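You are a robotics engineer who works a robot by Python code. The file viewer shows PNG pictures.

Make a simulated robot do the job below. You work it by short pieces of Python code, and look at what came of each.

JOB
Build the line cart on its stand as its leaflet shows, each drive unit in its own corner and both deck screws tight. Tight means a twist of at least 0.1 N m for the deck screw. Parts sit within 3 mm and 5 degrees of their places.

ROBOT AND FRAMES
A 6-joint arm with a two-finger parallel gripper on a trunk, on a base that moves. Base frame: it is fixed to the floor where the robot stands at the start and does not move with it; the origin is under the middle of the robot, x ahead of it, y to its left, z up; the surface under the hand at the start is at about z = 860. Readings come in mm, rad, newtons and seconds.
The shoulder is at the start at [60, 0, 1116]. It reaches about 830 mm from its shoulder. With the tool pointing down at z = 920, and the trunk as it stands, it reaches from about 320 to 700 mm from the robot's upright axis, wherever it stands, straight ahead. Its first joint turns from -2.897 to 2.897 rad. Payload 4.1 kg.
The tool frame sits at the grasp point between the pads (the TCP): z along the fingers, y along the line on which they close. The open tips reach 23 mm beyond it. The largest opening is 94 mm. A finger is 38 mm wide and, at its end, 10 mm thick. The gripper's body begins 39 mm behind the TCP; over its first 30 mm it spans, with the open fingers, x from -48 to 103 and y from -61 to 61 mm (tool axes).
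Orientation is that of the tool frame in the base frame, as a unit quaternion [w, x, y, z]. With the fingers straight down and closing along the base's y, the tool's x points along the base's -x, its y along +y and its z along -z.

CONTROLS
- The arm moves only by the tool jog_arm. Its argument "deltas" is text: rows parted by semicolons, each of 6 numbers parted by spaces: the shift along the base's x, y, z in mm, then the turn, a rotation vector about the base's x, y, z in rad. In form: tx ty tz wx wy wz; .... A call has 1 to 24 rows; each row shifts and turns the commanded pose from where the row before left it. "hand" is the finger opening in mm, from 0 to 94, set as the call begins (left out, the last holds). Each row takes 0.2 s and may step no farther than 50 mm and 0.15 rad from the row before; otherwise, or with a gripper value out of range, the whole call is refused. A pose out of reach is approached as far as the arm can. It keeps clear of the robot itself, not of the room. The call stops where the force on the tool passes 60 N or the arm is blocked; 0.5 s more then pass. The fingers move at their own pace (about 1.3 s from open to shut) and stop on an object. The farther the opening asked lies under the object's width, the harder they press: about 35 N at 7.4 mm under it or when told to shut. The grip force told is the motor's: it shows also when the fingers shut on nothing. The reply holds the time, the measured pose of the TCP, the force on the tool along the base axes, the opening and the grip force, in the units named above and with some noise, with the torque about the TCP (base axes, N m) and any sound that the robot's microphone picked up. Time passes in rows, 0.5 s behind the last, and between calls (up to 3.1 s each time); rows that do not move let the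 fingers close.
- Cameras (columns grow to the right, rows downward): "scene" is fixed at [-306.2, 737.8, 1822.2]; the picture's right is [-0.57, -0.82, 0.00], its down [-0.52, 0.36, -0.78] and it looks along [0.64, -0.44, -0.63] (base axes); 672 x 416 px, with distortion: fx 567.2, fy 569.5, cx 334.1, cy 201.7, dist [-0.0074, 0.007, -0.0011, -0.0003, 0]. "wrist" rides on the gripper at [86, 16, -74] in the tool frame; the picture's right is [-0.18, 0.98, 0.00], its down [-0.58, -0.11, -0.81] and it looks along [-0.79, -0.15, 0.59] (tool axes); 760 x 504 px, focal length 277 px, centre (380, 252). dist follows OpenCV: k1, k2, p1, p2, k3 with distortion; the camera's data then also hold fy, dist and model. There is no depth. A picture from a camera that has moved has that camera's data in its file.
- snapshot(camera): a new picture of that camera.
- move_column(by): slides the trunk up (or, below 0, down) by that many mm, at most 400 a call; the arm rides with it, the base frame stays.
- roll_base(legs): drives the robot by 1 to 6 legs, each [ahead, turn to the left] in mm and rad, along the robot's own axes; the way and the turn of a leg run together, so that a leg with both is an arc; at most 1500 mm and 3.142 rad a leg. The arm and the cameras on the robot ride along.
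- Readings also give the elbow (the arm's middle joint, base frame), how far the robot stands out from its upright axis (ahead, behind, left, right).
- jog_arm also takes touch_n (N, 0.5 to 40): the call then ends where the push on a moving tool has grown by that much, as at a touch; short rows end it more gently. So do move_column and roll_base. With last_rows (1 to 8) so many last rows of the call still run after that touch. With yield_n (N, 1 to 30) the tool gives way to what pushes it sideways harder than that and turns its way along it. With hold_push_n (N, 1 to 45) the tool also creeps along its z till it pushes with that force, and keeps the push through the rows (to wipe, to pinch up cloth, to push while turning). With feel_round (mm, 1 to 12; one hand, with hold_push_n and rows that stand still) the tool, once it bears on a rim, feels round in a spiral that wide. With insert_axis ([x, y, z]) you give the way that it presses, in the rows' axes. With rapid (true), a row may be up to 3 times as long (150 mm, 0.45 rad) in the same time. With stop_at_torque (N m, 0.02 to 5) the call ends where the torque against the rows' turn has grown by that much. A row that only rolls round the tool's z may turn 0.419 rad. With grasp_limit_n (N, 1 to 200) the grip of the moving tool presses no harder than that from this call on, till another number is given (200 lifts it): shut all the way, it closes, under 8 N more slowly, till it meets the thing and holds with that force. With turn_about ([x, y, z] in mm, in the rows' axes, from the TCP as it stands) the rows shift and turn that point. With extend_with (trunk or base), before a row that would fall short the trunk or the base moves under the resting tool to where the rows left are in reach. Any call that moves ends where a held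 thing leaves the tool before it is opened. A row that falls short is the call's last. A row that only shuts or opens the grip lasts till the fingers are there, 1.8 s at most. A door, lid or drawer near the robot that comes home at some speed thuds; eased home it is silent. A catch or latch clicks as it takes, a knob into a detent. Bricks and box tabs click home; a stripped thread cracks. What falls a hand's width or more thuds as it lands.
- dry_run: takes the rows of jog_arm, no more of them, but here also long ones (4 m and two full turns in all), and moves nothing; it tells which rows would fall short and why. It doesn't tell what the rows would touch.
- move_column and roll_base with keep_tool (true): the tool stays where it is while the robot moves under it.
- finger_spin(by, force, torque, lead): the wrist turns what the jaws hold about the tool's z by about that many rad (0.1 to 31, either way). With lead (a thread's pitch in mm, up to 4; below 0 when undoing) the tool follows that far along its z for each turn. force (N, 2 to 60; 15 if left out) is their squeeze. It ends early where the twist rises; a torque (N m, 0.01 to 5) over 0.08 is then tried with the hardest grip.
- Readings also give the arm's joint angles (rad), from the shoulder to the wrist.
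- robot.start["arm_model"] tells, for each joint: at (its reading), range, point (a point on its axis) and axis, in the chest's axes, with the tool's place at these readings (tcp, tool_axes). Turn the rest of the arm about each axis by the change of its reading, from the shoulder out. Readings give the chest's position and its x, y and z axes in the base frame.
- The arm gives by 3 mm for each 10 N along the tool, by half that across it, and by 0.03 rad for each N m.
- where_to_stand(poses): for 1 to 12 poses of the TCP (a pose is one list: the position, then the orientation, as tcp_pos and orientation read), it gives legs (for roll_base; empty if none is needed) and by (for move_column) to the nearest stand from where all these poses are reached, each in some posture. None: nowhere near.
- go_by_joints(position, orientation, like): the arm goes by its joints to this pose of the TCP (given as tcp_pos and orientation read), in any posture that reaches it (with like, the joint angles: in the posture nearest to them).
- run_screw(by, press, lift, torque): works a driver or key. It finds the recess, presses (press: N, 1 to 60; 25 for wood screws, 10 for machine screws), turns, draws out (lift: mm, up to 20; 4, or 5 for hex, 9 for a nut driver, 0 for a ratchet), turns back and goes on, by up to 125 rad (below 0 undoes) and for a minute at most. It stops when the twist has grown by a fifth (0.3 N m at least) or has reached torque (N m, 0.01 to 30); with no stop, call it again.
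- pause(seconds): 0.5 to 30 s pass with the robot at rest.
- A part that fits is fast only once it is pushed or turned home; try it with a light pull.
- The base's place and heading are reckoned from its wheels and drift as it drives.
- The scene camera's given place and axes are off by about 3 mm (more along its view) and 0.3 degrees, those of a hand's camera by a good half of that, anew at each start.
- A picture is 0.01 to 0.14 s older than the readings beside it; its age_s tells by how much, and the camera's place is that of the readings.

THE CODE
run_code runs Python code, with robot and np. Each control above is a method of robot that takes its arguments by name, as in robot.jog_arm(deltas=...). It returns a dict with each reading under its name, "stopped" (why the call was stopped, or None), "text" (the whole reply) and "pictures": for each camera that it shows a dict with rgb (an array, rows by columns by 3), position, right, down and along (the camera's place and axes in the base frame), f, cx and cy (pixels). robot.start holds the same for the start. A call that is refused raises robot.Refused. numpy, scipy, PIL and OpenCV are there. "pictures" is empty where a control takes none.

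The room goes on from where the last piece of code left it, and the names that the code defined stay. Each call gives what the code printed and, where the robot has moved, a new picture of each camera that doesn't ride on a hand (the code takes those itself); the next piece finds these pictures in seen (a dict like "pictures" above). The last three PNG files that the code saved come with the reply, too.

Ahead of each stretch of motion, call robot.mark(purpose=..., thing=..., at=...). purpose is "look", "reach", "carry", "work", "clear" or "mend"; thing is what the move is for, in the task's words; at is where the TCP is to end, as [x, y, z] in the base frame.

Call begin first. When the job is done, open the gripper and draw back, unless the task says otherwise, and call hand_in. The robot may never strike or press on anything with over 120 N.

Request:
begin()

```text
The code runs in /workdir/runs/start0.
t: 0.0
tcp_pos: [386.2, -179.7, 1103.8]
orientation: [0.0, 0.0, 1.0, 0.0]
contact_force: [-0.4, 0.5, 0.1]
moment: [0.0, 0.03, -0.01]
finger_gap: 94.1
gripper_force: 0.1
joint angles: [0.504, 0.093, 0.0, 2.021, 0.0, 1.028, -0.504]
elbow: [118.3, -31.2, 1423.1]
trunk travel left (down, up): [-546.0, 44.0]
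robot x, y, heading: [-1.8, 2.1, -0.002]
stands out: [439.0, 255.0, 276.0, 268.0]
chest position: [-0.4, 0.0, 1115.4]
chest axes: [[1.0, 0.0, 0.0], [0.0, 1.0, 0.0], [0.0, 0.0, 1.0]]
at 0 s; pictures: scene
```

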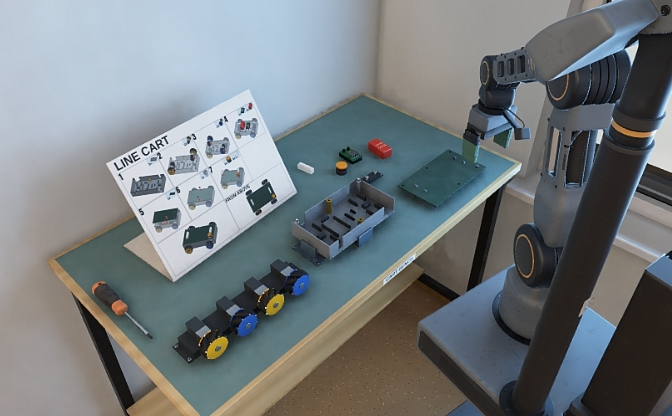

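```python
from PIL import Image
import cv2
print(robot.start.keys())
print(robot.start['arm_model'])
s=robot.snapshot(camera='scene')
print(s['text'])
w=robot.snapshot(camera='wrist')
print(w['text'])
P=s['pictures']['scene']; W=w['pictures']['wrist']
print({k:v for k,v in P.items() if k!='rgb'})
print({k:v for k,v in W.items() if k!='rgb'})
Image.fromarray(P['rgb']).resize((2016,1248),Image.LANCZOS).save('s.png')
Image.fromarray(W['rgb']).resize((1520,1008),Image.LANCZOS).save('w.png')
```

```text
dict_keys(['stopped', 'text', 't', 'tcp_pos', 'orientation', 'contact_force', 'moment', 'finger_gap', 'gripper_force', 'joint angles', 'elbow', 'trunk travel left (down, up)', 'robot x, y, heading', 'stands out', 'chest position', 'chest axes', 'pictures', 'arm_model'])
{'at': [0.50527, 0.09303, 0.0, 2.02127, -0.00017, 1.02713, -0.5051], 'range': [[-2.86234, 2.86234], [-1.46608, 2.05949], [0.0, 0.0], [0.03491, 2.56563], [-2.86234, 2.86234], [-2.00713, 2.00713], [-3.00197, 3.00197]], 'point': [[60.0, 0.0, -160.8], [60.0, 0.0, 0.1], [67.6, -4.2, 93.3], [117.0, -31.5, 307.5], [214.1, -85.3, 282.8], [385.6, -180.1, 164.3], [385.6, -180.1, 94.3]], 'axis': [[0.0, 0.0, -1.0], [0.484, 0.8751, 0.0], [0.0, 0.0, 0.0], [0.484, 0.8751, 0.0], [0.7489, -0.4142, -0.5173], [0.484, 0.8751, -0.0001], [0.0, -0.0001, -1.0]], 'slides': [False, False, False, False, False, False, False], 'tcp': [385.6, -180.1, -12.7], 'tool_axes': [[-1.0, 0.0, 0.0], [0.0, 1.0, -0.0001], [0.0, -0.0001, -1.0]]}
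taken
taken
{'position': array([-306.2,  737.8, 1822.2]), 'right': array([-0.5737, -0.8191,  0.    ]), 'down': array([-0.5172,  0.3623, -0.7754]), 'along': array([ 0.6351, -0.4449, -0.6315]), 'f': 567.2, 'cx': 334.1, 'cy': 201.7, 'fy': 569.5, 'dist': array([-0.0074,  0.007 , -0.0011, -0.0003,  0.    ]), 'model': 'radial', 'age_s': 0.105}
{'position': array([ 298.4, -162.6, 1178.2]), 'right': array([0.1856, 0.9826, 0.0019]), 'down': array([ 0.5811, -0.1113,  0.8062]), 'along': array([ 0.7924, -0.1486, -0.5917]), 'f': 277.2, 'cx': 380.0, 'cy': 252.0, 'age_s': 0.1}
at 0 s; pictures: w.png
```

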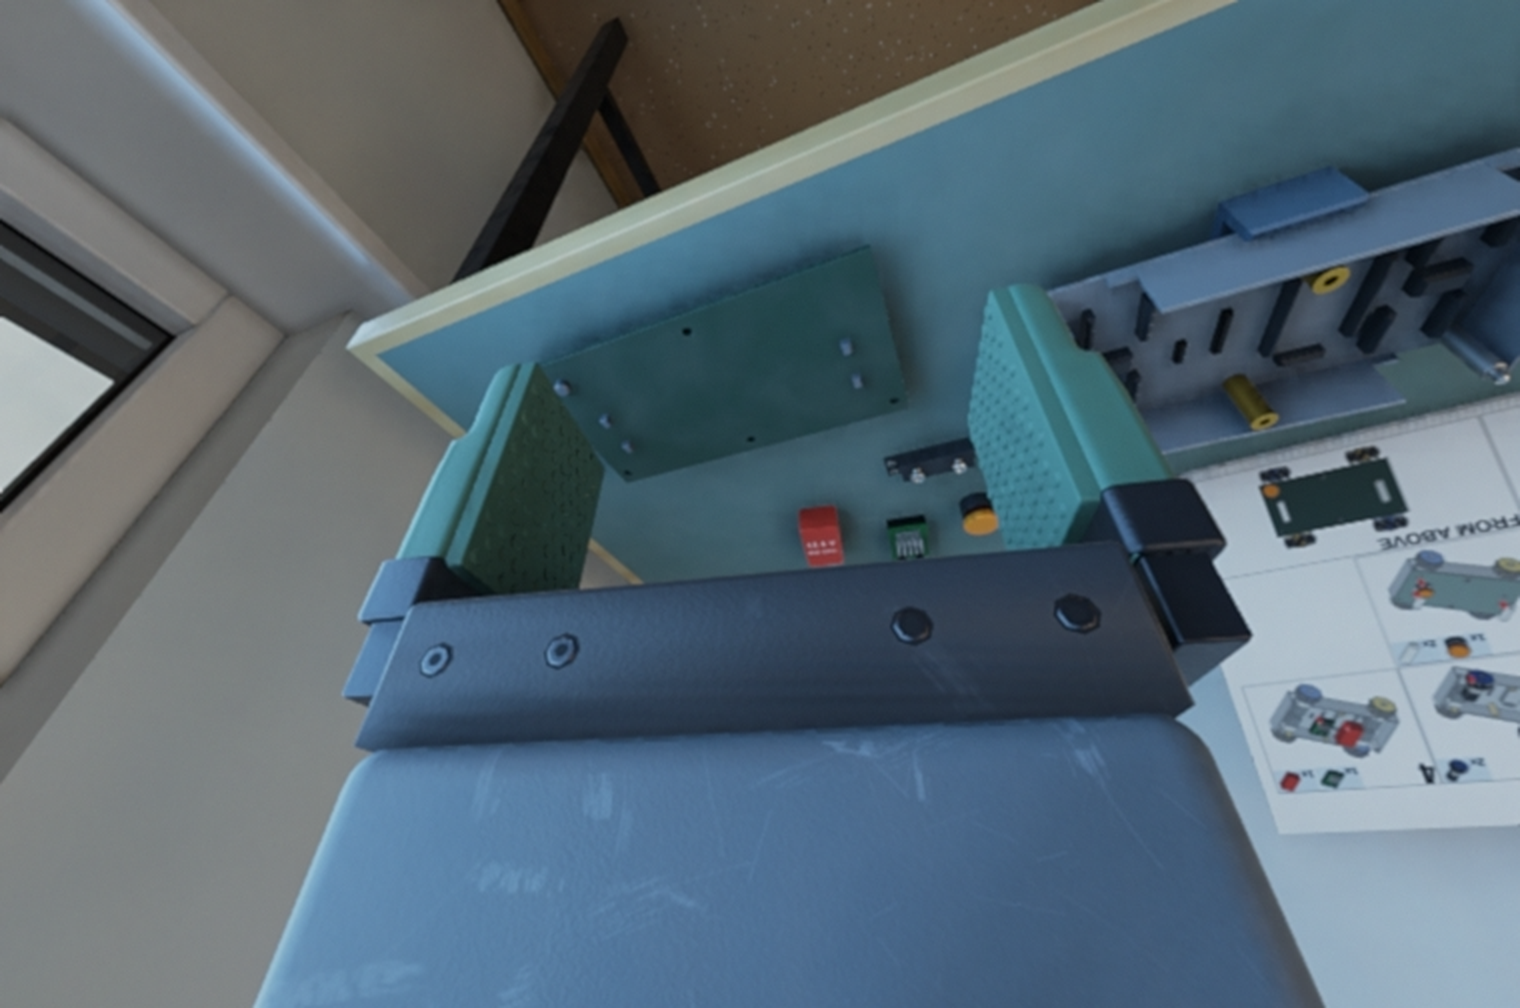

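View /workdir/runs/start0/s.png

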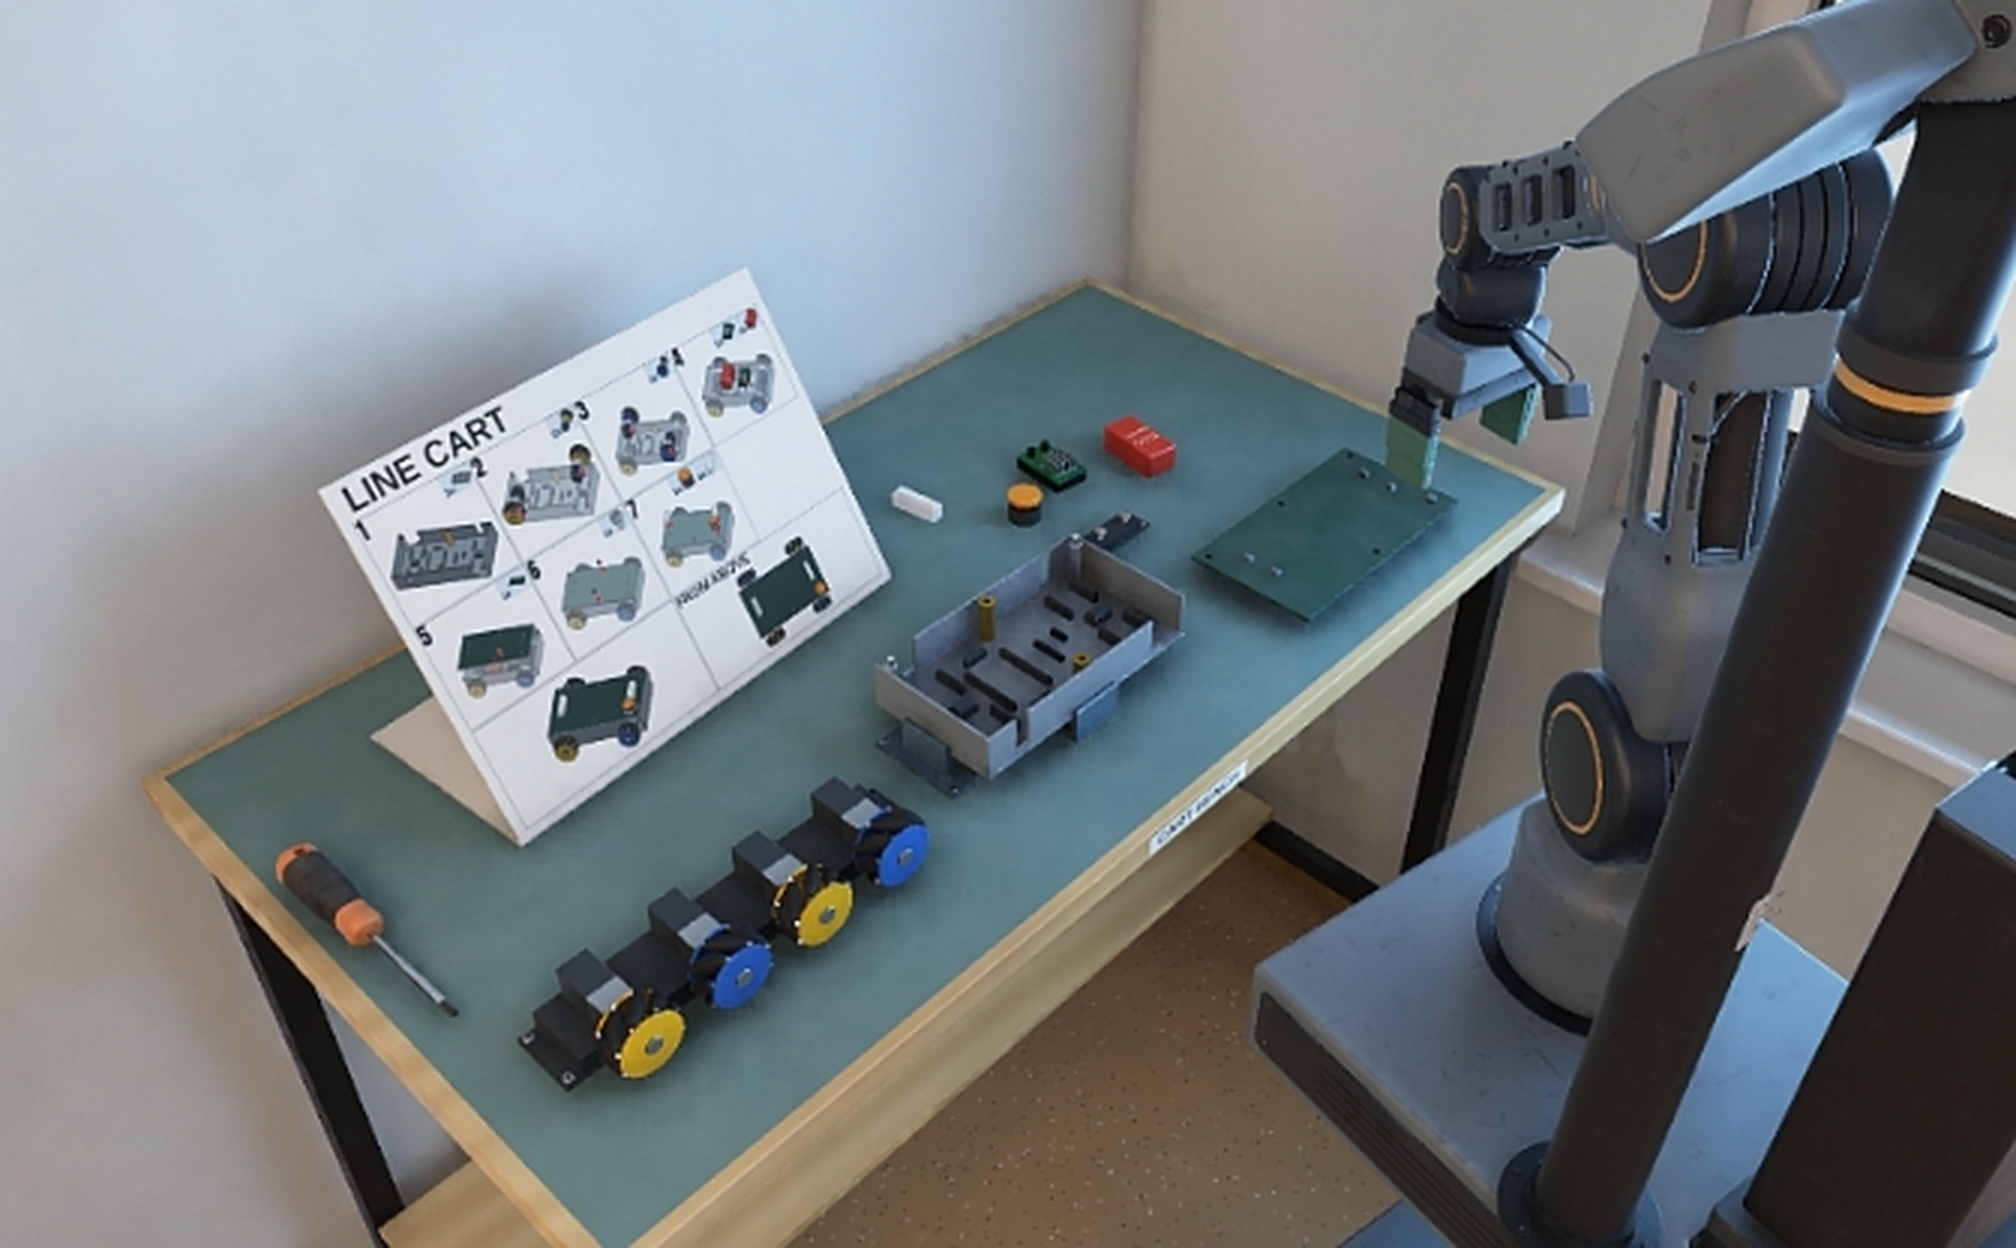

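```python
from scipy.spatial.transform import Rotation as Rot
def camR(C):
    R=np.array([C['right'],C['down'],C['along']],float)
    u,_,vt=np.linalg.svd(R); return u@vt
def proj(C,X):
    X=np.atleast_2d(np.array(X,float)); R=camR(C)
    p=(X-np.array(C['position']))@R.T
    x=p[:,0]/p[:,2]; y=p[:,1]/p[:,2]
    if 'dist' in C:
        k1,k2,p1,p2,k3=C['dist']; r2=x*x+y*y; f=1+k1*r2+k2*r2**2+k3*r2**3
        x,y=x*f+2*p1*x*y+p2*(r2+2*x*x), y*f+p1*(r2+2*y*y)+2*p2*x*y
    return np.stack([C['f']*x+C['cx'],C.get('fy',C['f'])*y+C['cy']],1)
def ray(C,u,v):
    x=(u-C['cx'])/C['f']; y=(v-C['cy'])/C.get('fy',C['f'])
    if 'dist' in C:
        K=np.array([[C['f'],0,C['cx']],[0,C['fy'],C['cy']],[0,0,1]])
        x,y=cv2.undistortPoints(np.array([[[u,v]]],float),K,np.array(C['dist']))[0,0]
    d=camR(C).T@np.array([x,y,1]); return np.array(C['position'],float),d/np.linalg.norm(d)
def onz(C,u,v,z):
    o,d=ray(C,u,v); return o+d*(z-o[2])/d[2]
def tri(obs):
    A=np.zeros((3,3));b=np.zeros(3);rs=[]
    for C,u,v in obs:
        o,d=ray(C,u,v);M=np.eye(3)-np.outer(d,d);A+=M;b+=M@o;rs.append((o,M))
    X=np.linalg.solve(A,b); return X,[np.linalg.norm(M@(X-o)) for o,M in rs]
def snap(cam,n=1):
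    ims=[];Cs=[]
    for i in range(n):
        C=robot.snapshot(camera=cam)['pictures'][cam]; ims.append(C['rgb'].astype(float));Cs.append(C)
    C=dict(C); C['rgb']=np.clip(np.mean(ims,0)+.5,0,255).astype(np.uint8)
    for k in ['position','right','down','along']: C[k]=np.mean([c[k] for c in Cs],0)
    return C
def planeview(C,O,ex,ey,w,h,s):
    # O = top-left, ex right, ey down; s px per mm
    jj,ii=np.meshgrid(np.arange(int(w*s)),np.arange(int(h*s)))
    X=np.array(O,float)+jj.reshape(-1,1)/s*np.array(ex)+ii.reshape(-1,1)/s*np.array(ey)
    uv=proj(C,X).reshape(ii.shape+(2,)).astype(np.float32)
    return cv2.remap(C['rgb'],uv[...,0],uv[...,1],cv2.INTER_CUBIC)
def top(C,x0,x1,y0,y1,z,s,step=20,name=None,gam=1):
    im=planeview(C,[x1,y1,z],[0,-1,0],[-1,0,0],y1-y0,x1-x0,s)
    im=(255*(im/255.)**gam).astype(np.uint8).copy()
    for x in np.arange(np.ceil(x0/step)*step,x1,step):
        r=int((x1-x)*s); cv2.line(im,(0,r),(8,r),(255,255,0),1); cv2.putText(im,str(int(x)),(9,r+4),0,.4,(255,255,0),1)
        for y in np.arange(np.ceil(y0/step)*step,y1,step): cv2.circle(im,(int((y1-y)*s),r),1,(255,0,255),-1)
    for y in np.arange(np.ceil(y0/step)*step,y1,step):
        c=int((y1-y)*s); cv2.line(im,(c,0),(c,8),(255,255,0),1); cv2.putText(im,str(int(y)),(c-12,20),0,.4,(255,255,0),1)
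    if name: Image.fromarray(im).save(name)
    return im
def crop(C,u0,v0,u1,v1,s,name=None,step=10,gam=1,pts=None):
    im=cv2.resize(C['rgb'][v0:v1,u0:u1],None,fx=s,fy=s,interpolation=cv2.INTER_CUBIC)
    im=(255*(im/255.)**gam).astype(np.uint8).copy()
    for u in range(int(np.ceil(u0/step)*step),u1,step):
        c=int((u-u0+.5)*s); cv2.line(im,(c,0),(c,6),(255,255,0),1); cv2.putText(im,str(u),(c-12,18),0,.38,(255,255,0),1)
    for v in range(int(np.ceil(v0/step)*step),v1,step):
        r=int((v-v0+.5)*s); cv2.line(im,(0,r),(6,r),(255,255,0),1); cv2.putText(im,str(v),(8,r+4),0,.38,(255,255,0),1)
    if pts is not None:
        for u,v in proj(C,pts): cv2.drawMarker(im,(int((u-u0+.5)*s),int((v-v0+.5)*s)),(255,0,0),cv2.MARKER_CROSS,7,1)
    if name: Image.fromarray(im).save(name)
    return im
S0=snap('scene',12); W0=snap('wrist',6)
top(S0,280,900,-420,620,860,1.4,50,'a.png')
crop(S0,100,80,305,290,6,'b.png')
crop(S0,280,130,410,275,8,'c.png',gam=.7)
```

```text
at 0 s; pictures: a.png, b.png, c.png
```

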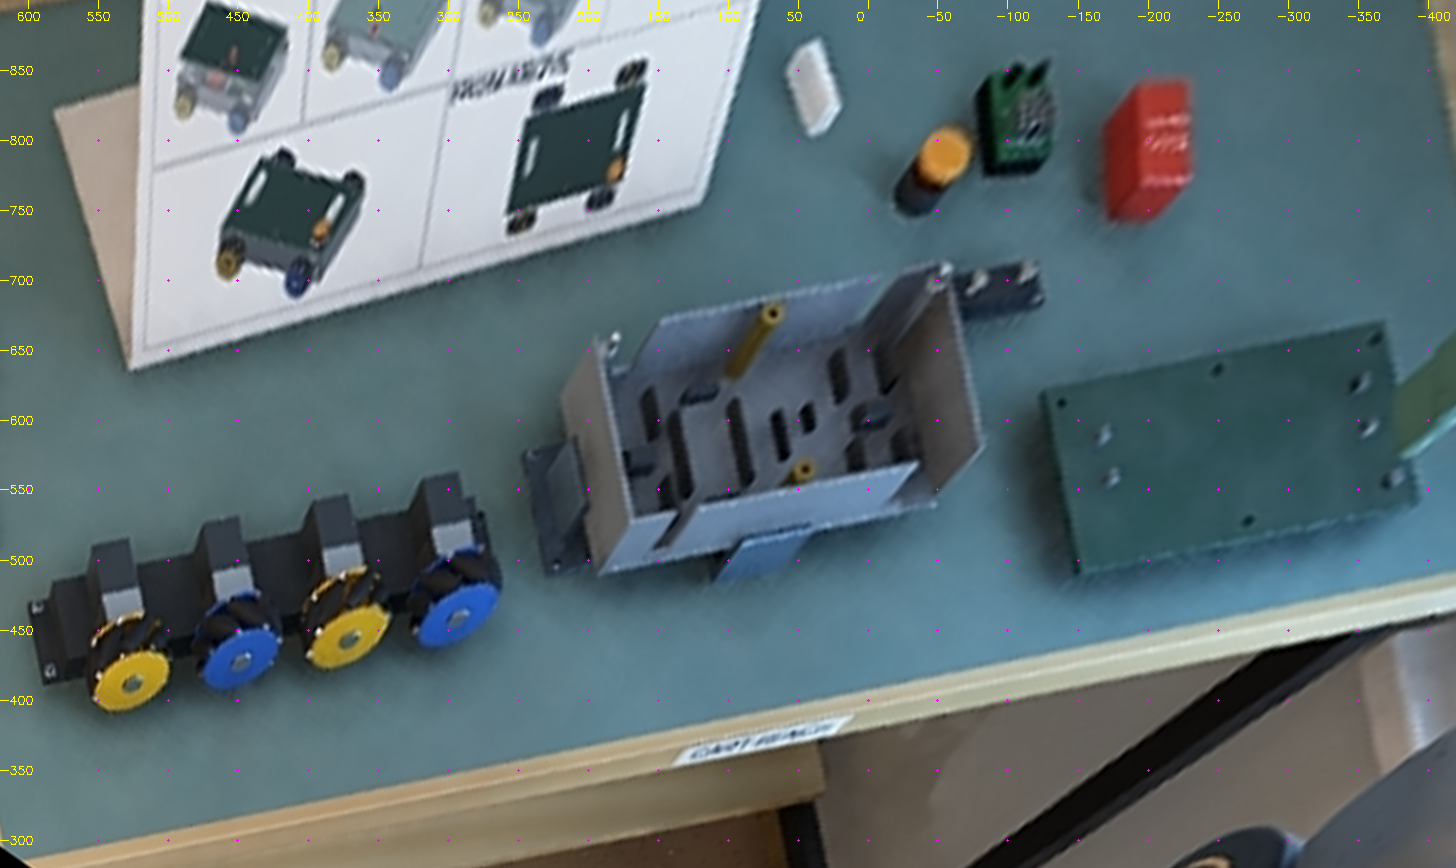

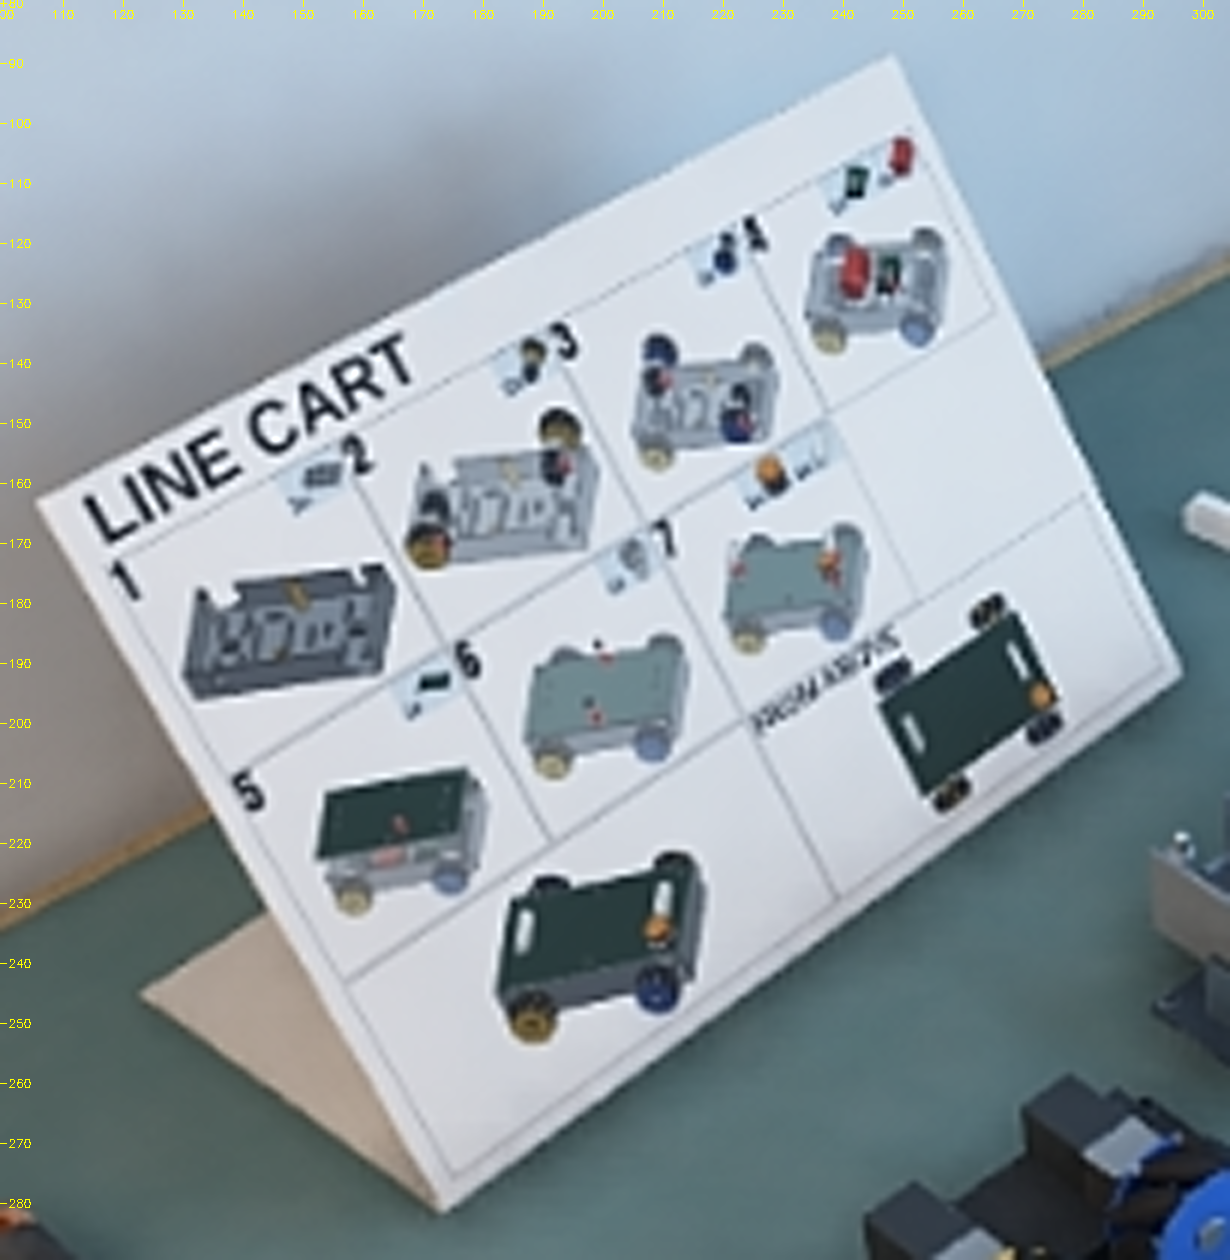

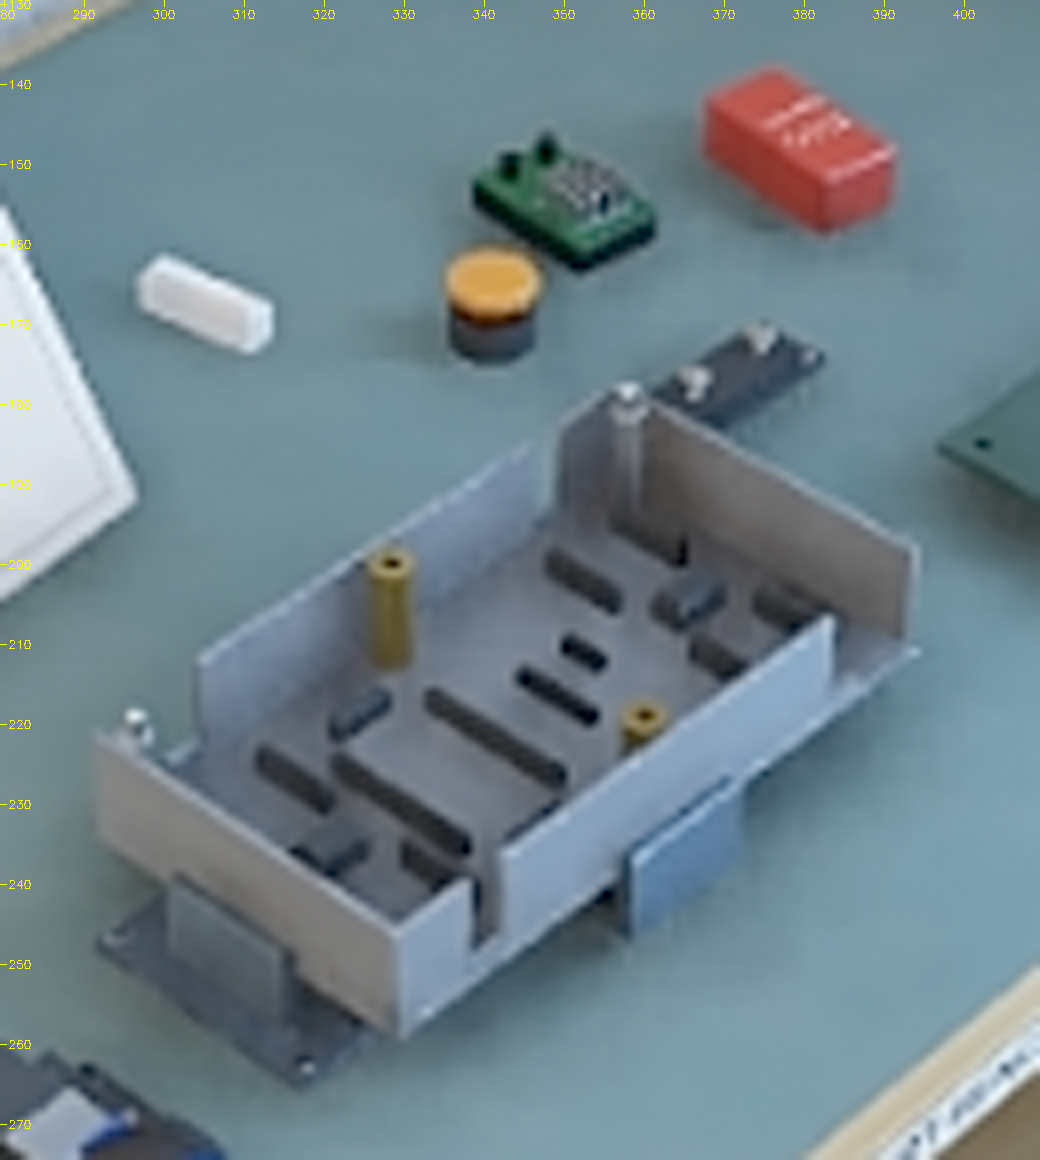

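```python
im=crop(W0,590,190,760,425,6); Image.fromarray(im[::-1,::-1]).save('a.png')
crop(W0,510,60,760,240,6,'b.png',gam=.7)
crop(S0,80,250,320,375,6,'c.png',gam=.6)
```

```text
at 0 s; pictures: a.png, b.png, c.png
```

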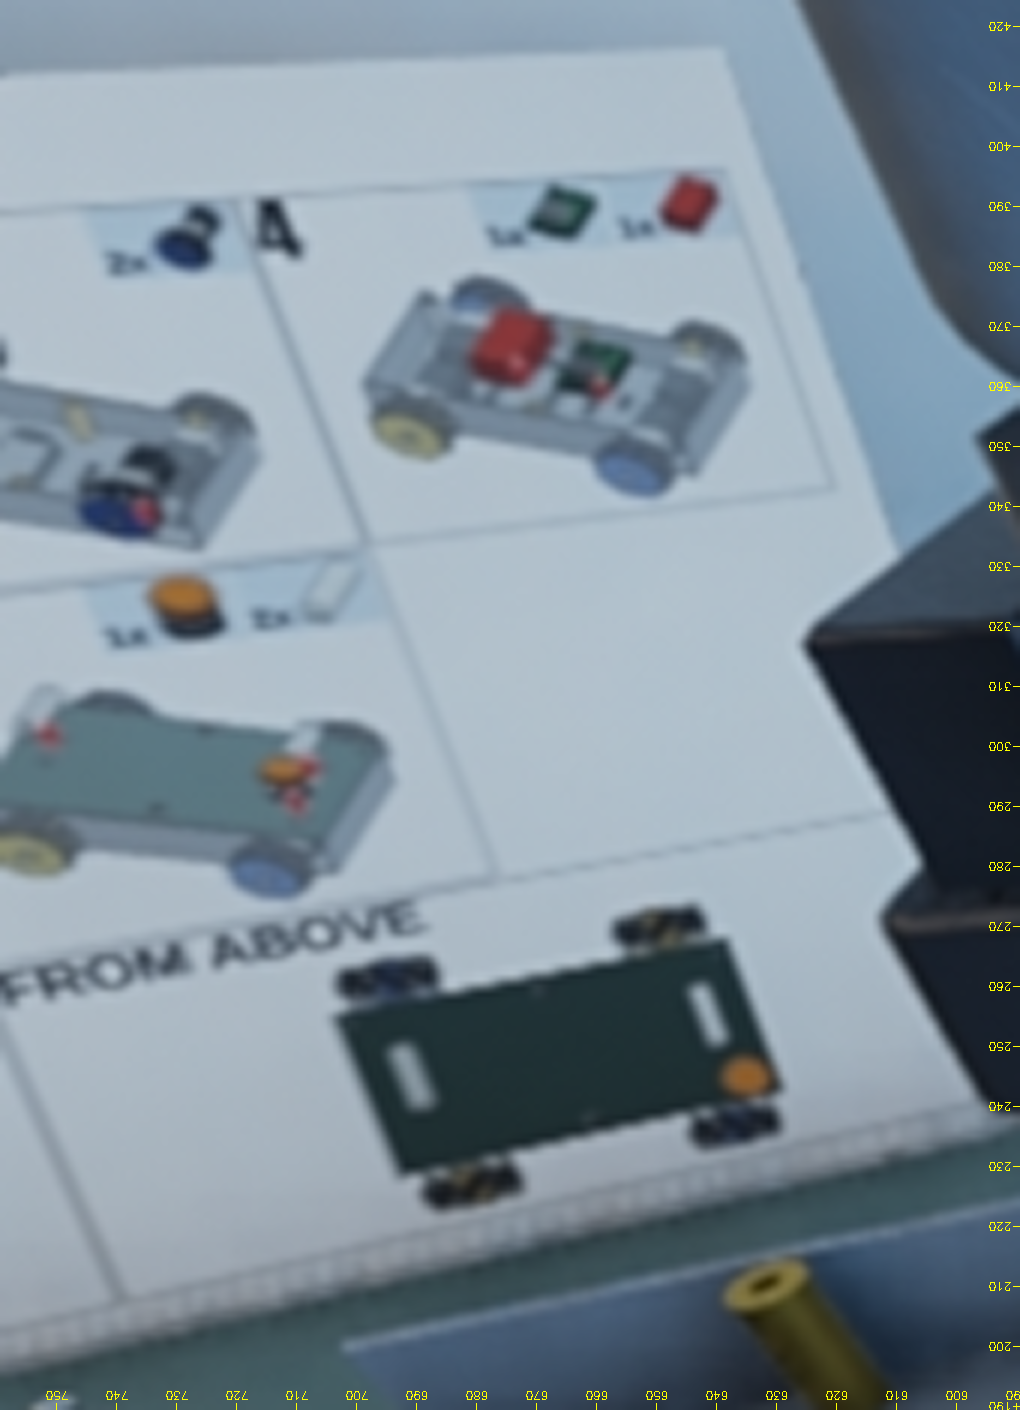

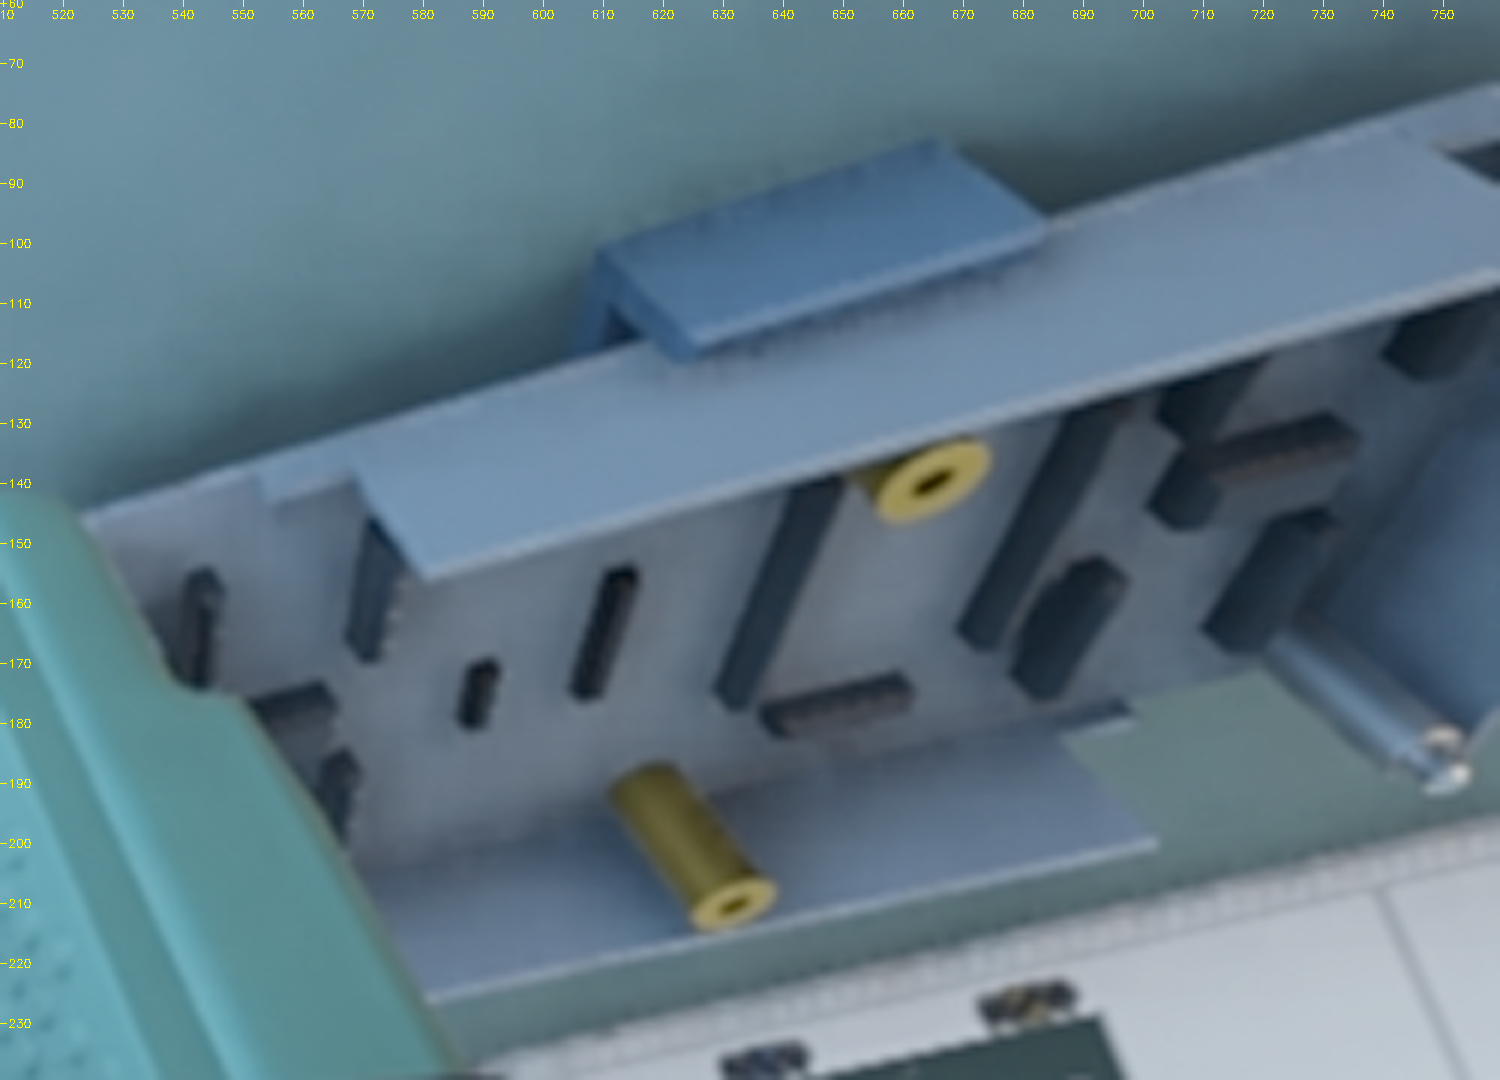

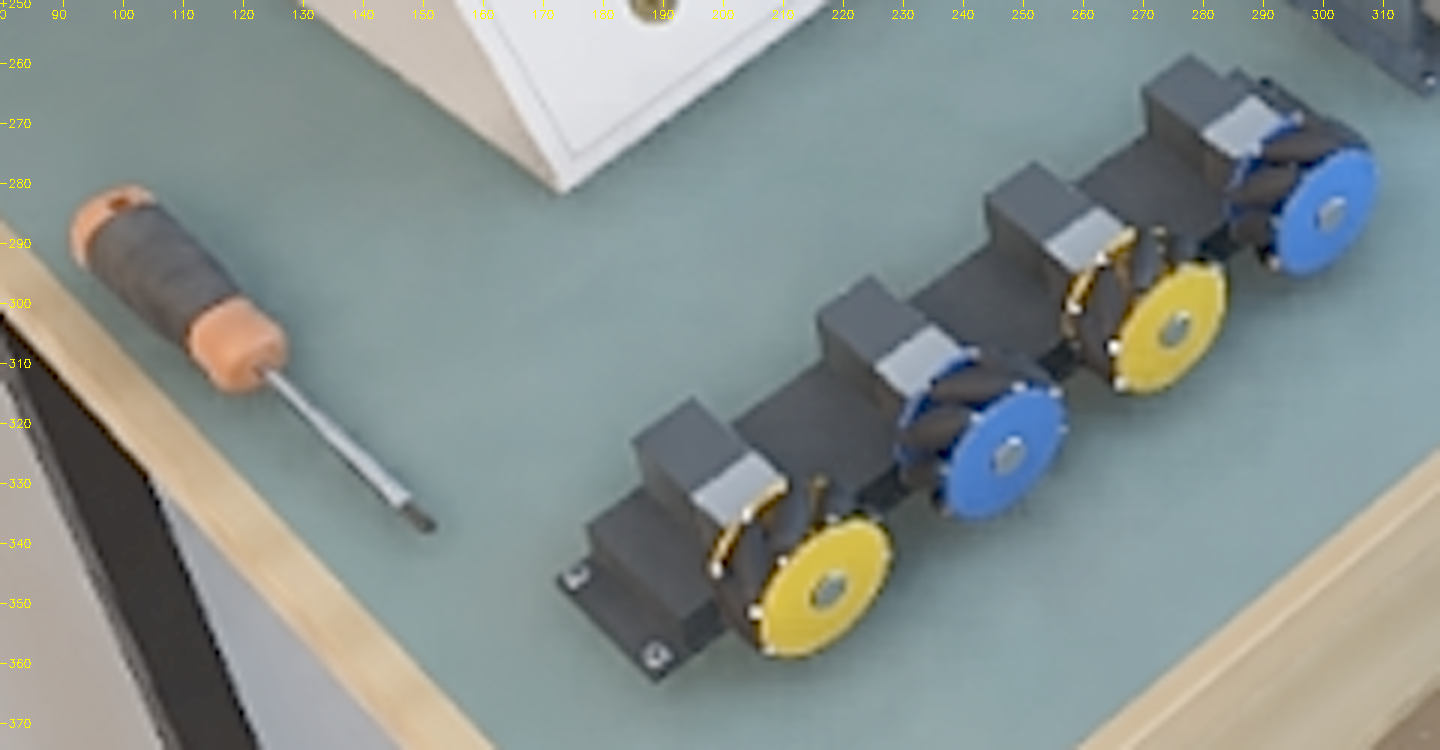

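```python
np.set_printoptions(precision=2,suppress=True)
for n,a,b in [('postfar',(328.5,199.9),(631.8,210.3)),('postnear',(360.2,218.9),(664.9,139.6)),('pinL',(296.5,219.3),(750.5,189)),('scr1',(366.3,176.8),(479.5,233)),('scr2',(374.7,171.3),(458.5,238)),
  ('nearwall top R',(383.5,206.5),(580.5,155.5)),('farwall top L',(304.3,212),(702,200)),('corner NR floor',(394.5,211),(523,145.5)),('stand tab bottom L',(358.3,247),(665.5,82.5)),('deck hole FL',(402.3,184.8),(446.5,200))]:
    print(n,tri([(S0,*a),(W0,*b)]))
crop(W0,260,110,510,295,6,'a.png',gam=.7)
crop(S0,390,140,495,215,12,'b.png',gam=.7)
crop(S0,165,250,315,370,9,'c.png',gam=.5)
```

```text
postfar (array([612.88, 111.25, 922.2 ]), [np.float64(0.032375161931230446), np.float64(0.032375161931405654)])
postnear (array([507.46,  90.38, 922.81]), [np.float64(0.6066886978087485), np.float64(0.6066886978088474)])
pinL (array([590.3 , 220.51, 929.05]), [np.float64(0.7343535980242082), np.float64(0.7343535980240254)])
scr1 (array([681.42, -63.8 , 877.03]), [np.float64(0.7901726184281022), np.float64(0.7901726184281203)])
scr2 (array([687.46, -98.24, 877.83]), [np.float64(0.8275447986716084), np.float64(0.8275447986716181)])
nearwall top R (array([512.1 ,  14.3 , 922.26]), [np.float64(0.646959674125545), np.float64(0.6469596741255924)])
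farwall top L (array([608.12, 186.86, 922.69]), [np.float64(0.24523808419686668), np.float64(0.2452380841967037)])
corner NR floor (array([518.46, -30.17, 881.61]), [np.float64(0.8560725602846705), np.float64(0.8560725602847981)])
stand tab bottom L (array([483.8 , 111.74, 859.73]), [np.float64(0.5316905185404193), np.float64(0.5316905185402512)])
deck hole FL (array([ 592.17, -119.14,  880.3 ]), [np.float64(1.218148068939377), np.float64(1.2181480689393986)])
at 0 s; pictures: a.png, b.png, c.png
```

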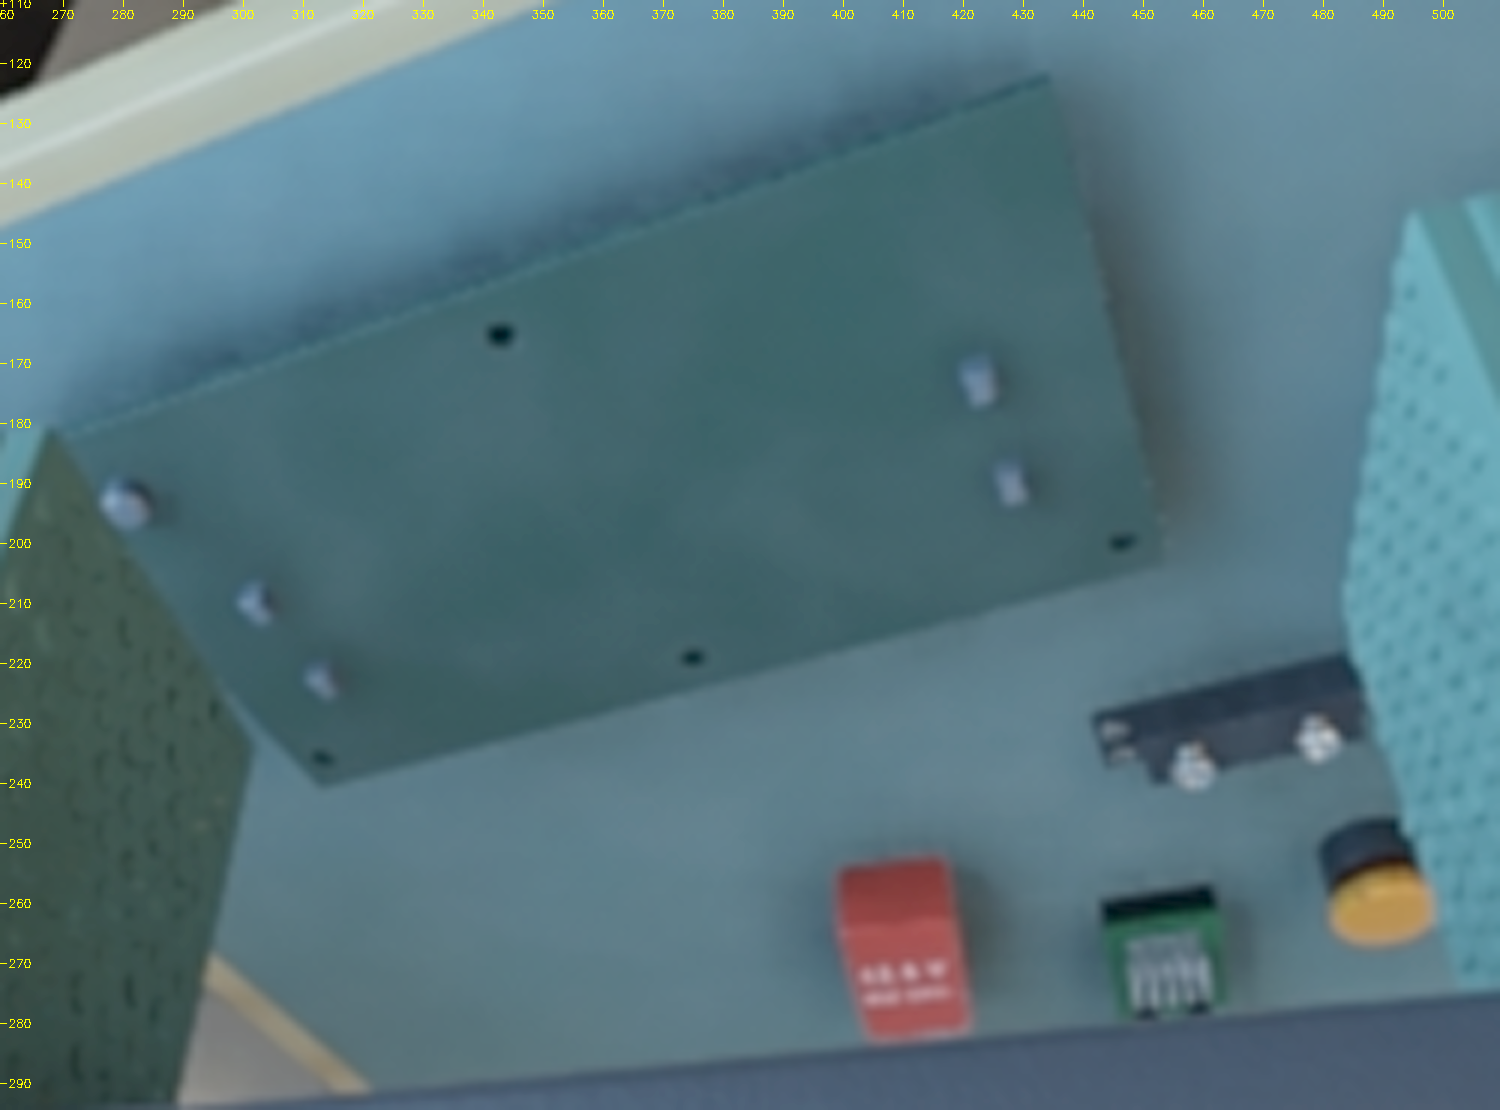

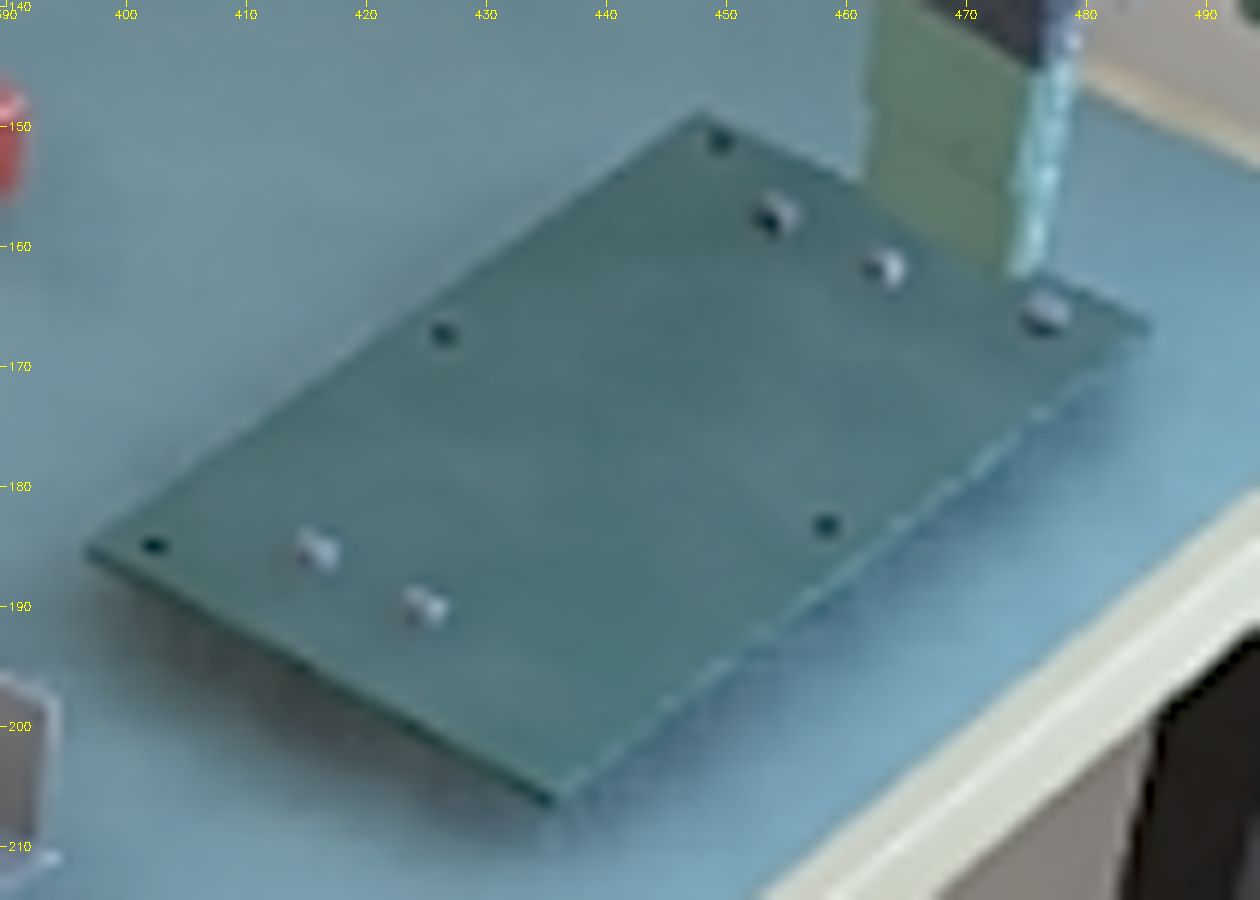

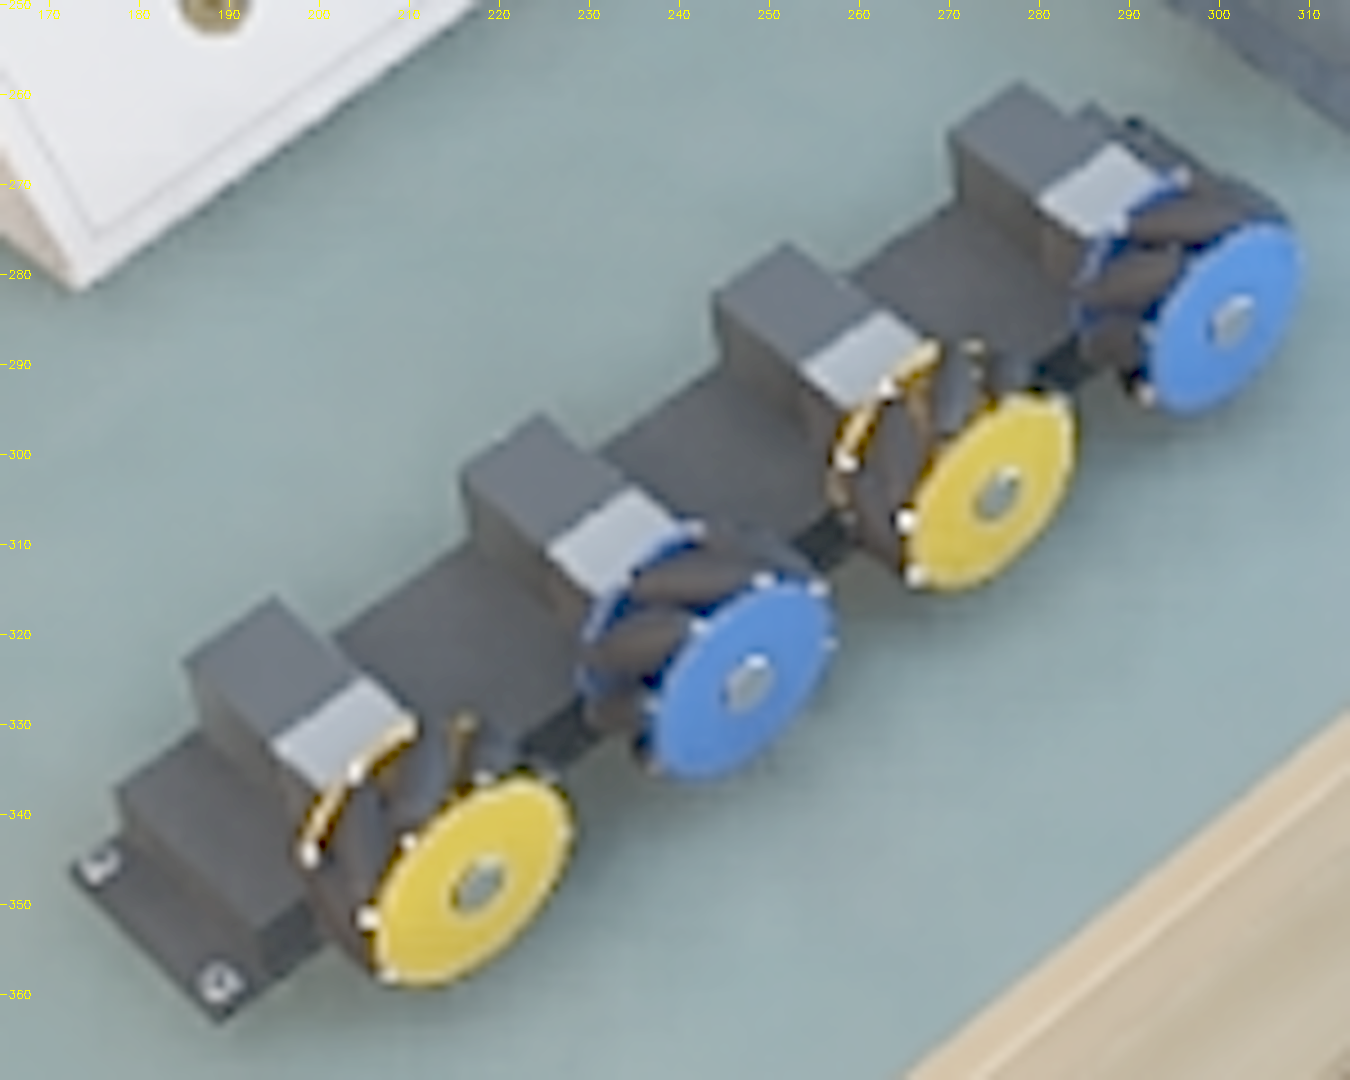

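```python
R0=np.array([[-1,0,0],[0,1,0],[0,0,-1.]])
def Rz(a): return Rot.from_rotvec([0,0,a]).as_matrix()
def Rv(v): return Rot.from_rotvec(v).as_matrix()
def q2R(q): return Rot.from_quat([q[1],q[2],q[3],q[0]]).as_matrix()
def R2q(R):
    q=Rot.from_matrix(R).as_quat(); return [q[3],q[0],q[1],q[2]]
def down(psi): return Rz(psi)@R0
r=robot.snapshot(camera='wrist'); print(r.keys())
for i in range(4):
    C=robot.snapshot(camera='wrist')['pictures']['wrist']; print(C['position'],C['along']*1000)
for z in (903,908):
  for n,pts in [('Y1',[(185,323),(195,316),(195,332.5),(205.3,325)]),('B1',[(215.7,302.3),(224.7,295.5),(225.6,310.7),(235,304)]),('Y2',[(243.5,282.5),(252,276.3),(254,290.4),(262.8,284)]),('B2',[(269.8,264.3),(278,258.6),(280.2,271.8),(288.5,265.6)])]:
    print(z,n,[onz(S0,*p,z)[:2] for p in pts])
print('leaflet',onz(S0,173,282,860),onz(S0,297,192,860))
print('edge',onz(S0,212,415,860),onz(S0,521,163,860))
print('deck',[onz(S0,*p,880) for p in [(396.5,185),(448,149),(485.5,166.5),(435.5,205.7)]])
for p,psi in [((830,45,885),.3),((800,-100,885),0),((775,-185,890),0),((687,-98,895),0)]:
    print(robot.where_to_stand(poses=[list(p)+R2q(down(psi))]))
```

```text
dict_keys(['stopped', 'text', 'taken', 'pictures'])
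[ 298.4 -162.6 1178.2] [ 792.4 -148.6 -591.7]
[ 298.4 -162.6 1178.2] [ 792.4 -148.6 -591.7]
[ 298.4 -162.6 1178.2] [ 792.4 -148.6 -591.7]
[ 298.4 -162.6 1178.2] [ 792.4 -148.6 -591.7]
903 Y1 [array([473.2 , 562.41]), array([478.29, 538.16]), array([439.44, 555.68]), array([444.86, 530.71])]
903 B1 [array([487.24, 487.02]), array([493.4 , 462.95]), array([454.79, 480.16]), array([459.74, 455.79])]
903 Y2 [array([503.61, 412.4 ]), array([509.23, 388.29]), array([470.27, 404.67]), array([475.57, 379.99])]
903 B2 [array([518.75, 337.51]), array([523.75, 313.05]), array([485.23, 330.18]), array([491.01, 304.99])]
908 Y1 [array([468.96, 563.36]), array([474.02, 539.24]), array([435.38, 556.67]), array([440.77, 531.83])]
908 B1 [array([482.92, 488.39]), array([489.05, 464.44]), array([450.65, 481.56]), array([455.58, 457.32])]
908 Y2 [array([499.2 , 414.17]), array([504.8 , 390.19]), array([466.04, 406.48]), array([471.32, 381.94])]
908 B2 [array([514.26, 339.68]), array([519.24, 315.36]), array([480.93, 332.39]), array([486.68, 307.34])]
leaflet [635.4  528.87 860.  ] [754.28 119.25 860.  ]
edge [282.65 599.87 860.  ] [ 493.35 -491.61  860.  ]
deck [array([ 602.54, -106.66,  880.  ]), array([ 649.38, -344.38,  880.  ]), array([ 523.33, -369.74,  880.  ]), array([ 476.07, -133.15,  880.  ])]
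{'stopped': None, 'text': 'legs: [[300.0, 0.0]]\nby: -200.0', 'legs': [[300.0, 0.0]], 'by': -200.0, 'pictures': {}}
{'stopped': None, 'text': 'legs: [[300.0, 0.0]]\nby: -200.0', 'legs': [[300.0, 0.0]], 'by': -200.0, 'pictures': {}}
{'stopped': None, 'text': 'legs: [[0.0, -0.321], [237.2, 0.0], [0.0, 0.321]]\nby: -200.0', 'legs': [[0.0, -0.321], [237.2, 0.0], [0.0, 0.321]], 'by': -200.0, 'pictures': {}}
{'stopped': None, 'text': 'legs: [[150.0, 0.0]]\nby: 0.0', 'legs': [[150.0, 0.0]], 'by': 0.0, 'pictures': {}}
at 0 s; pictures: scene
```

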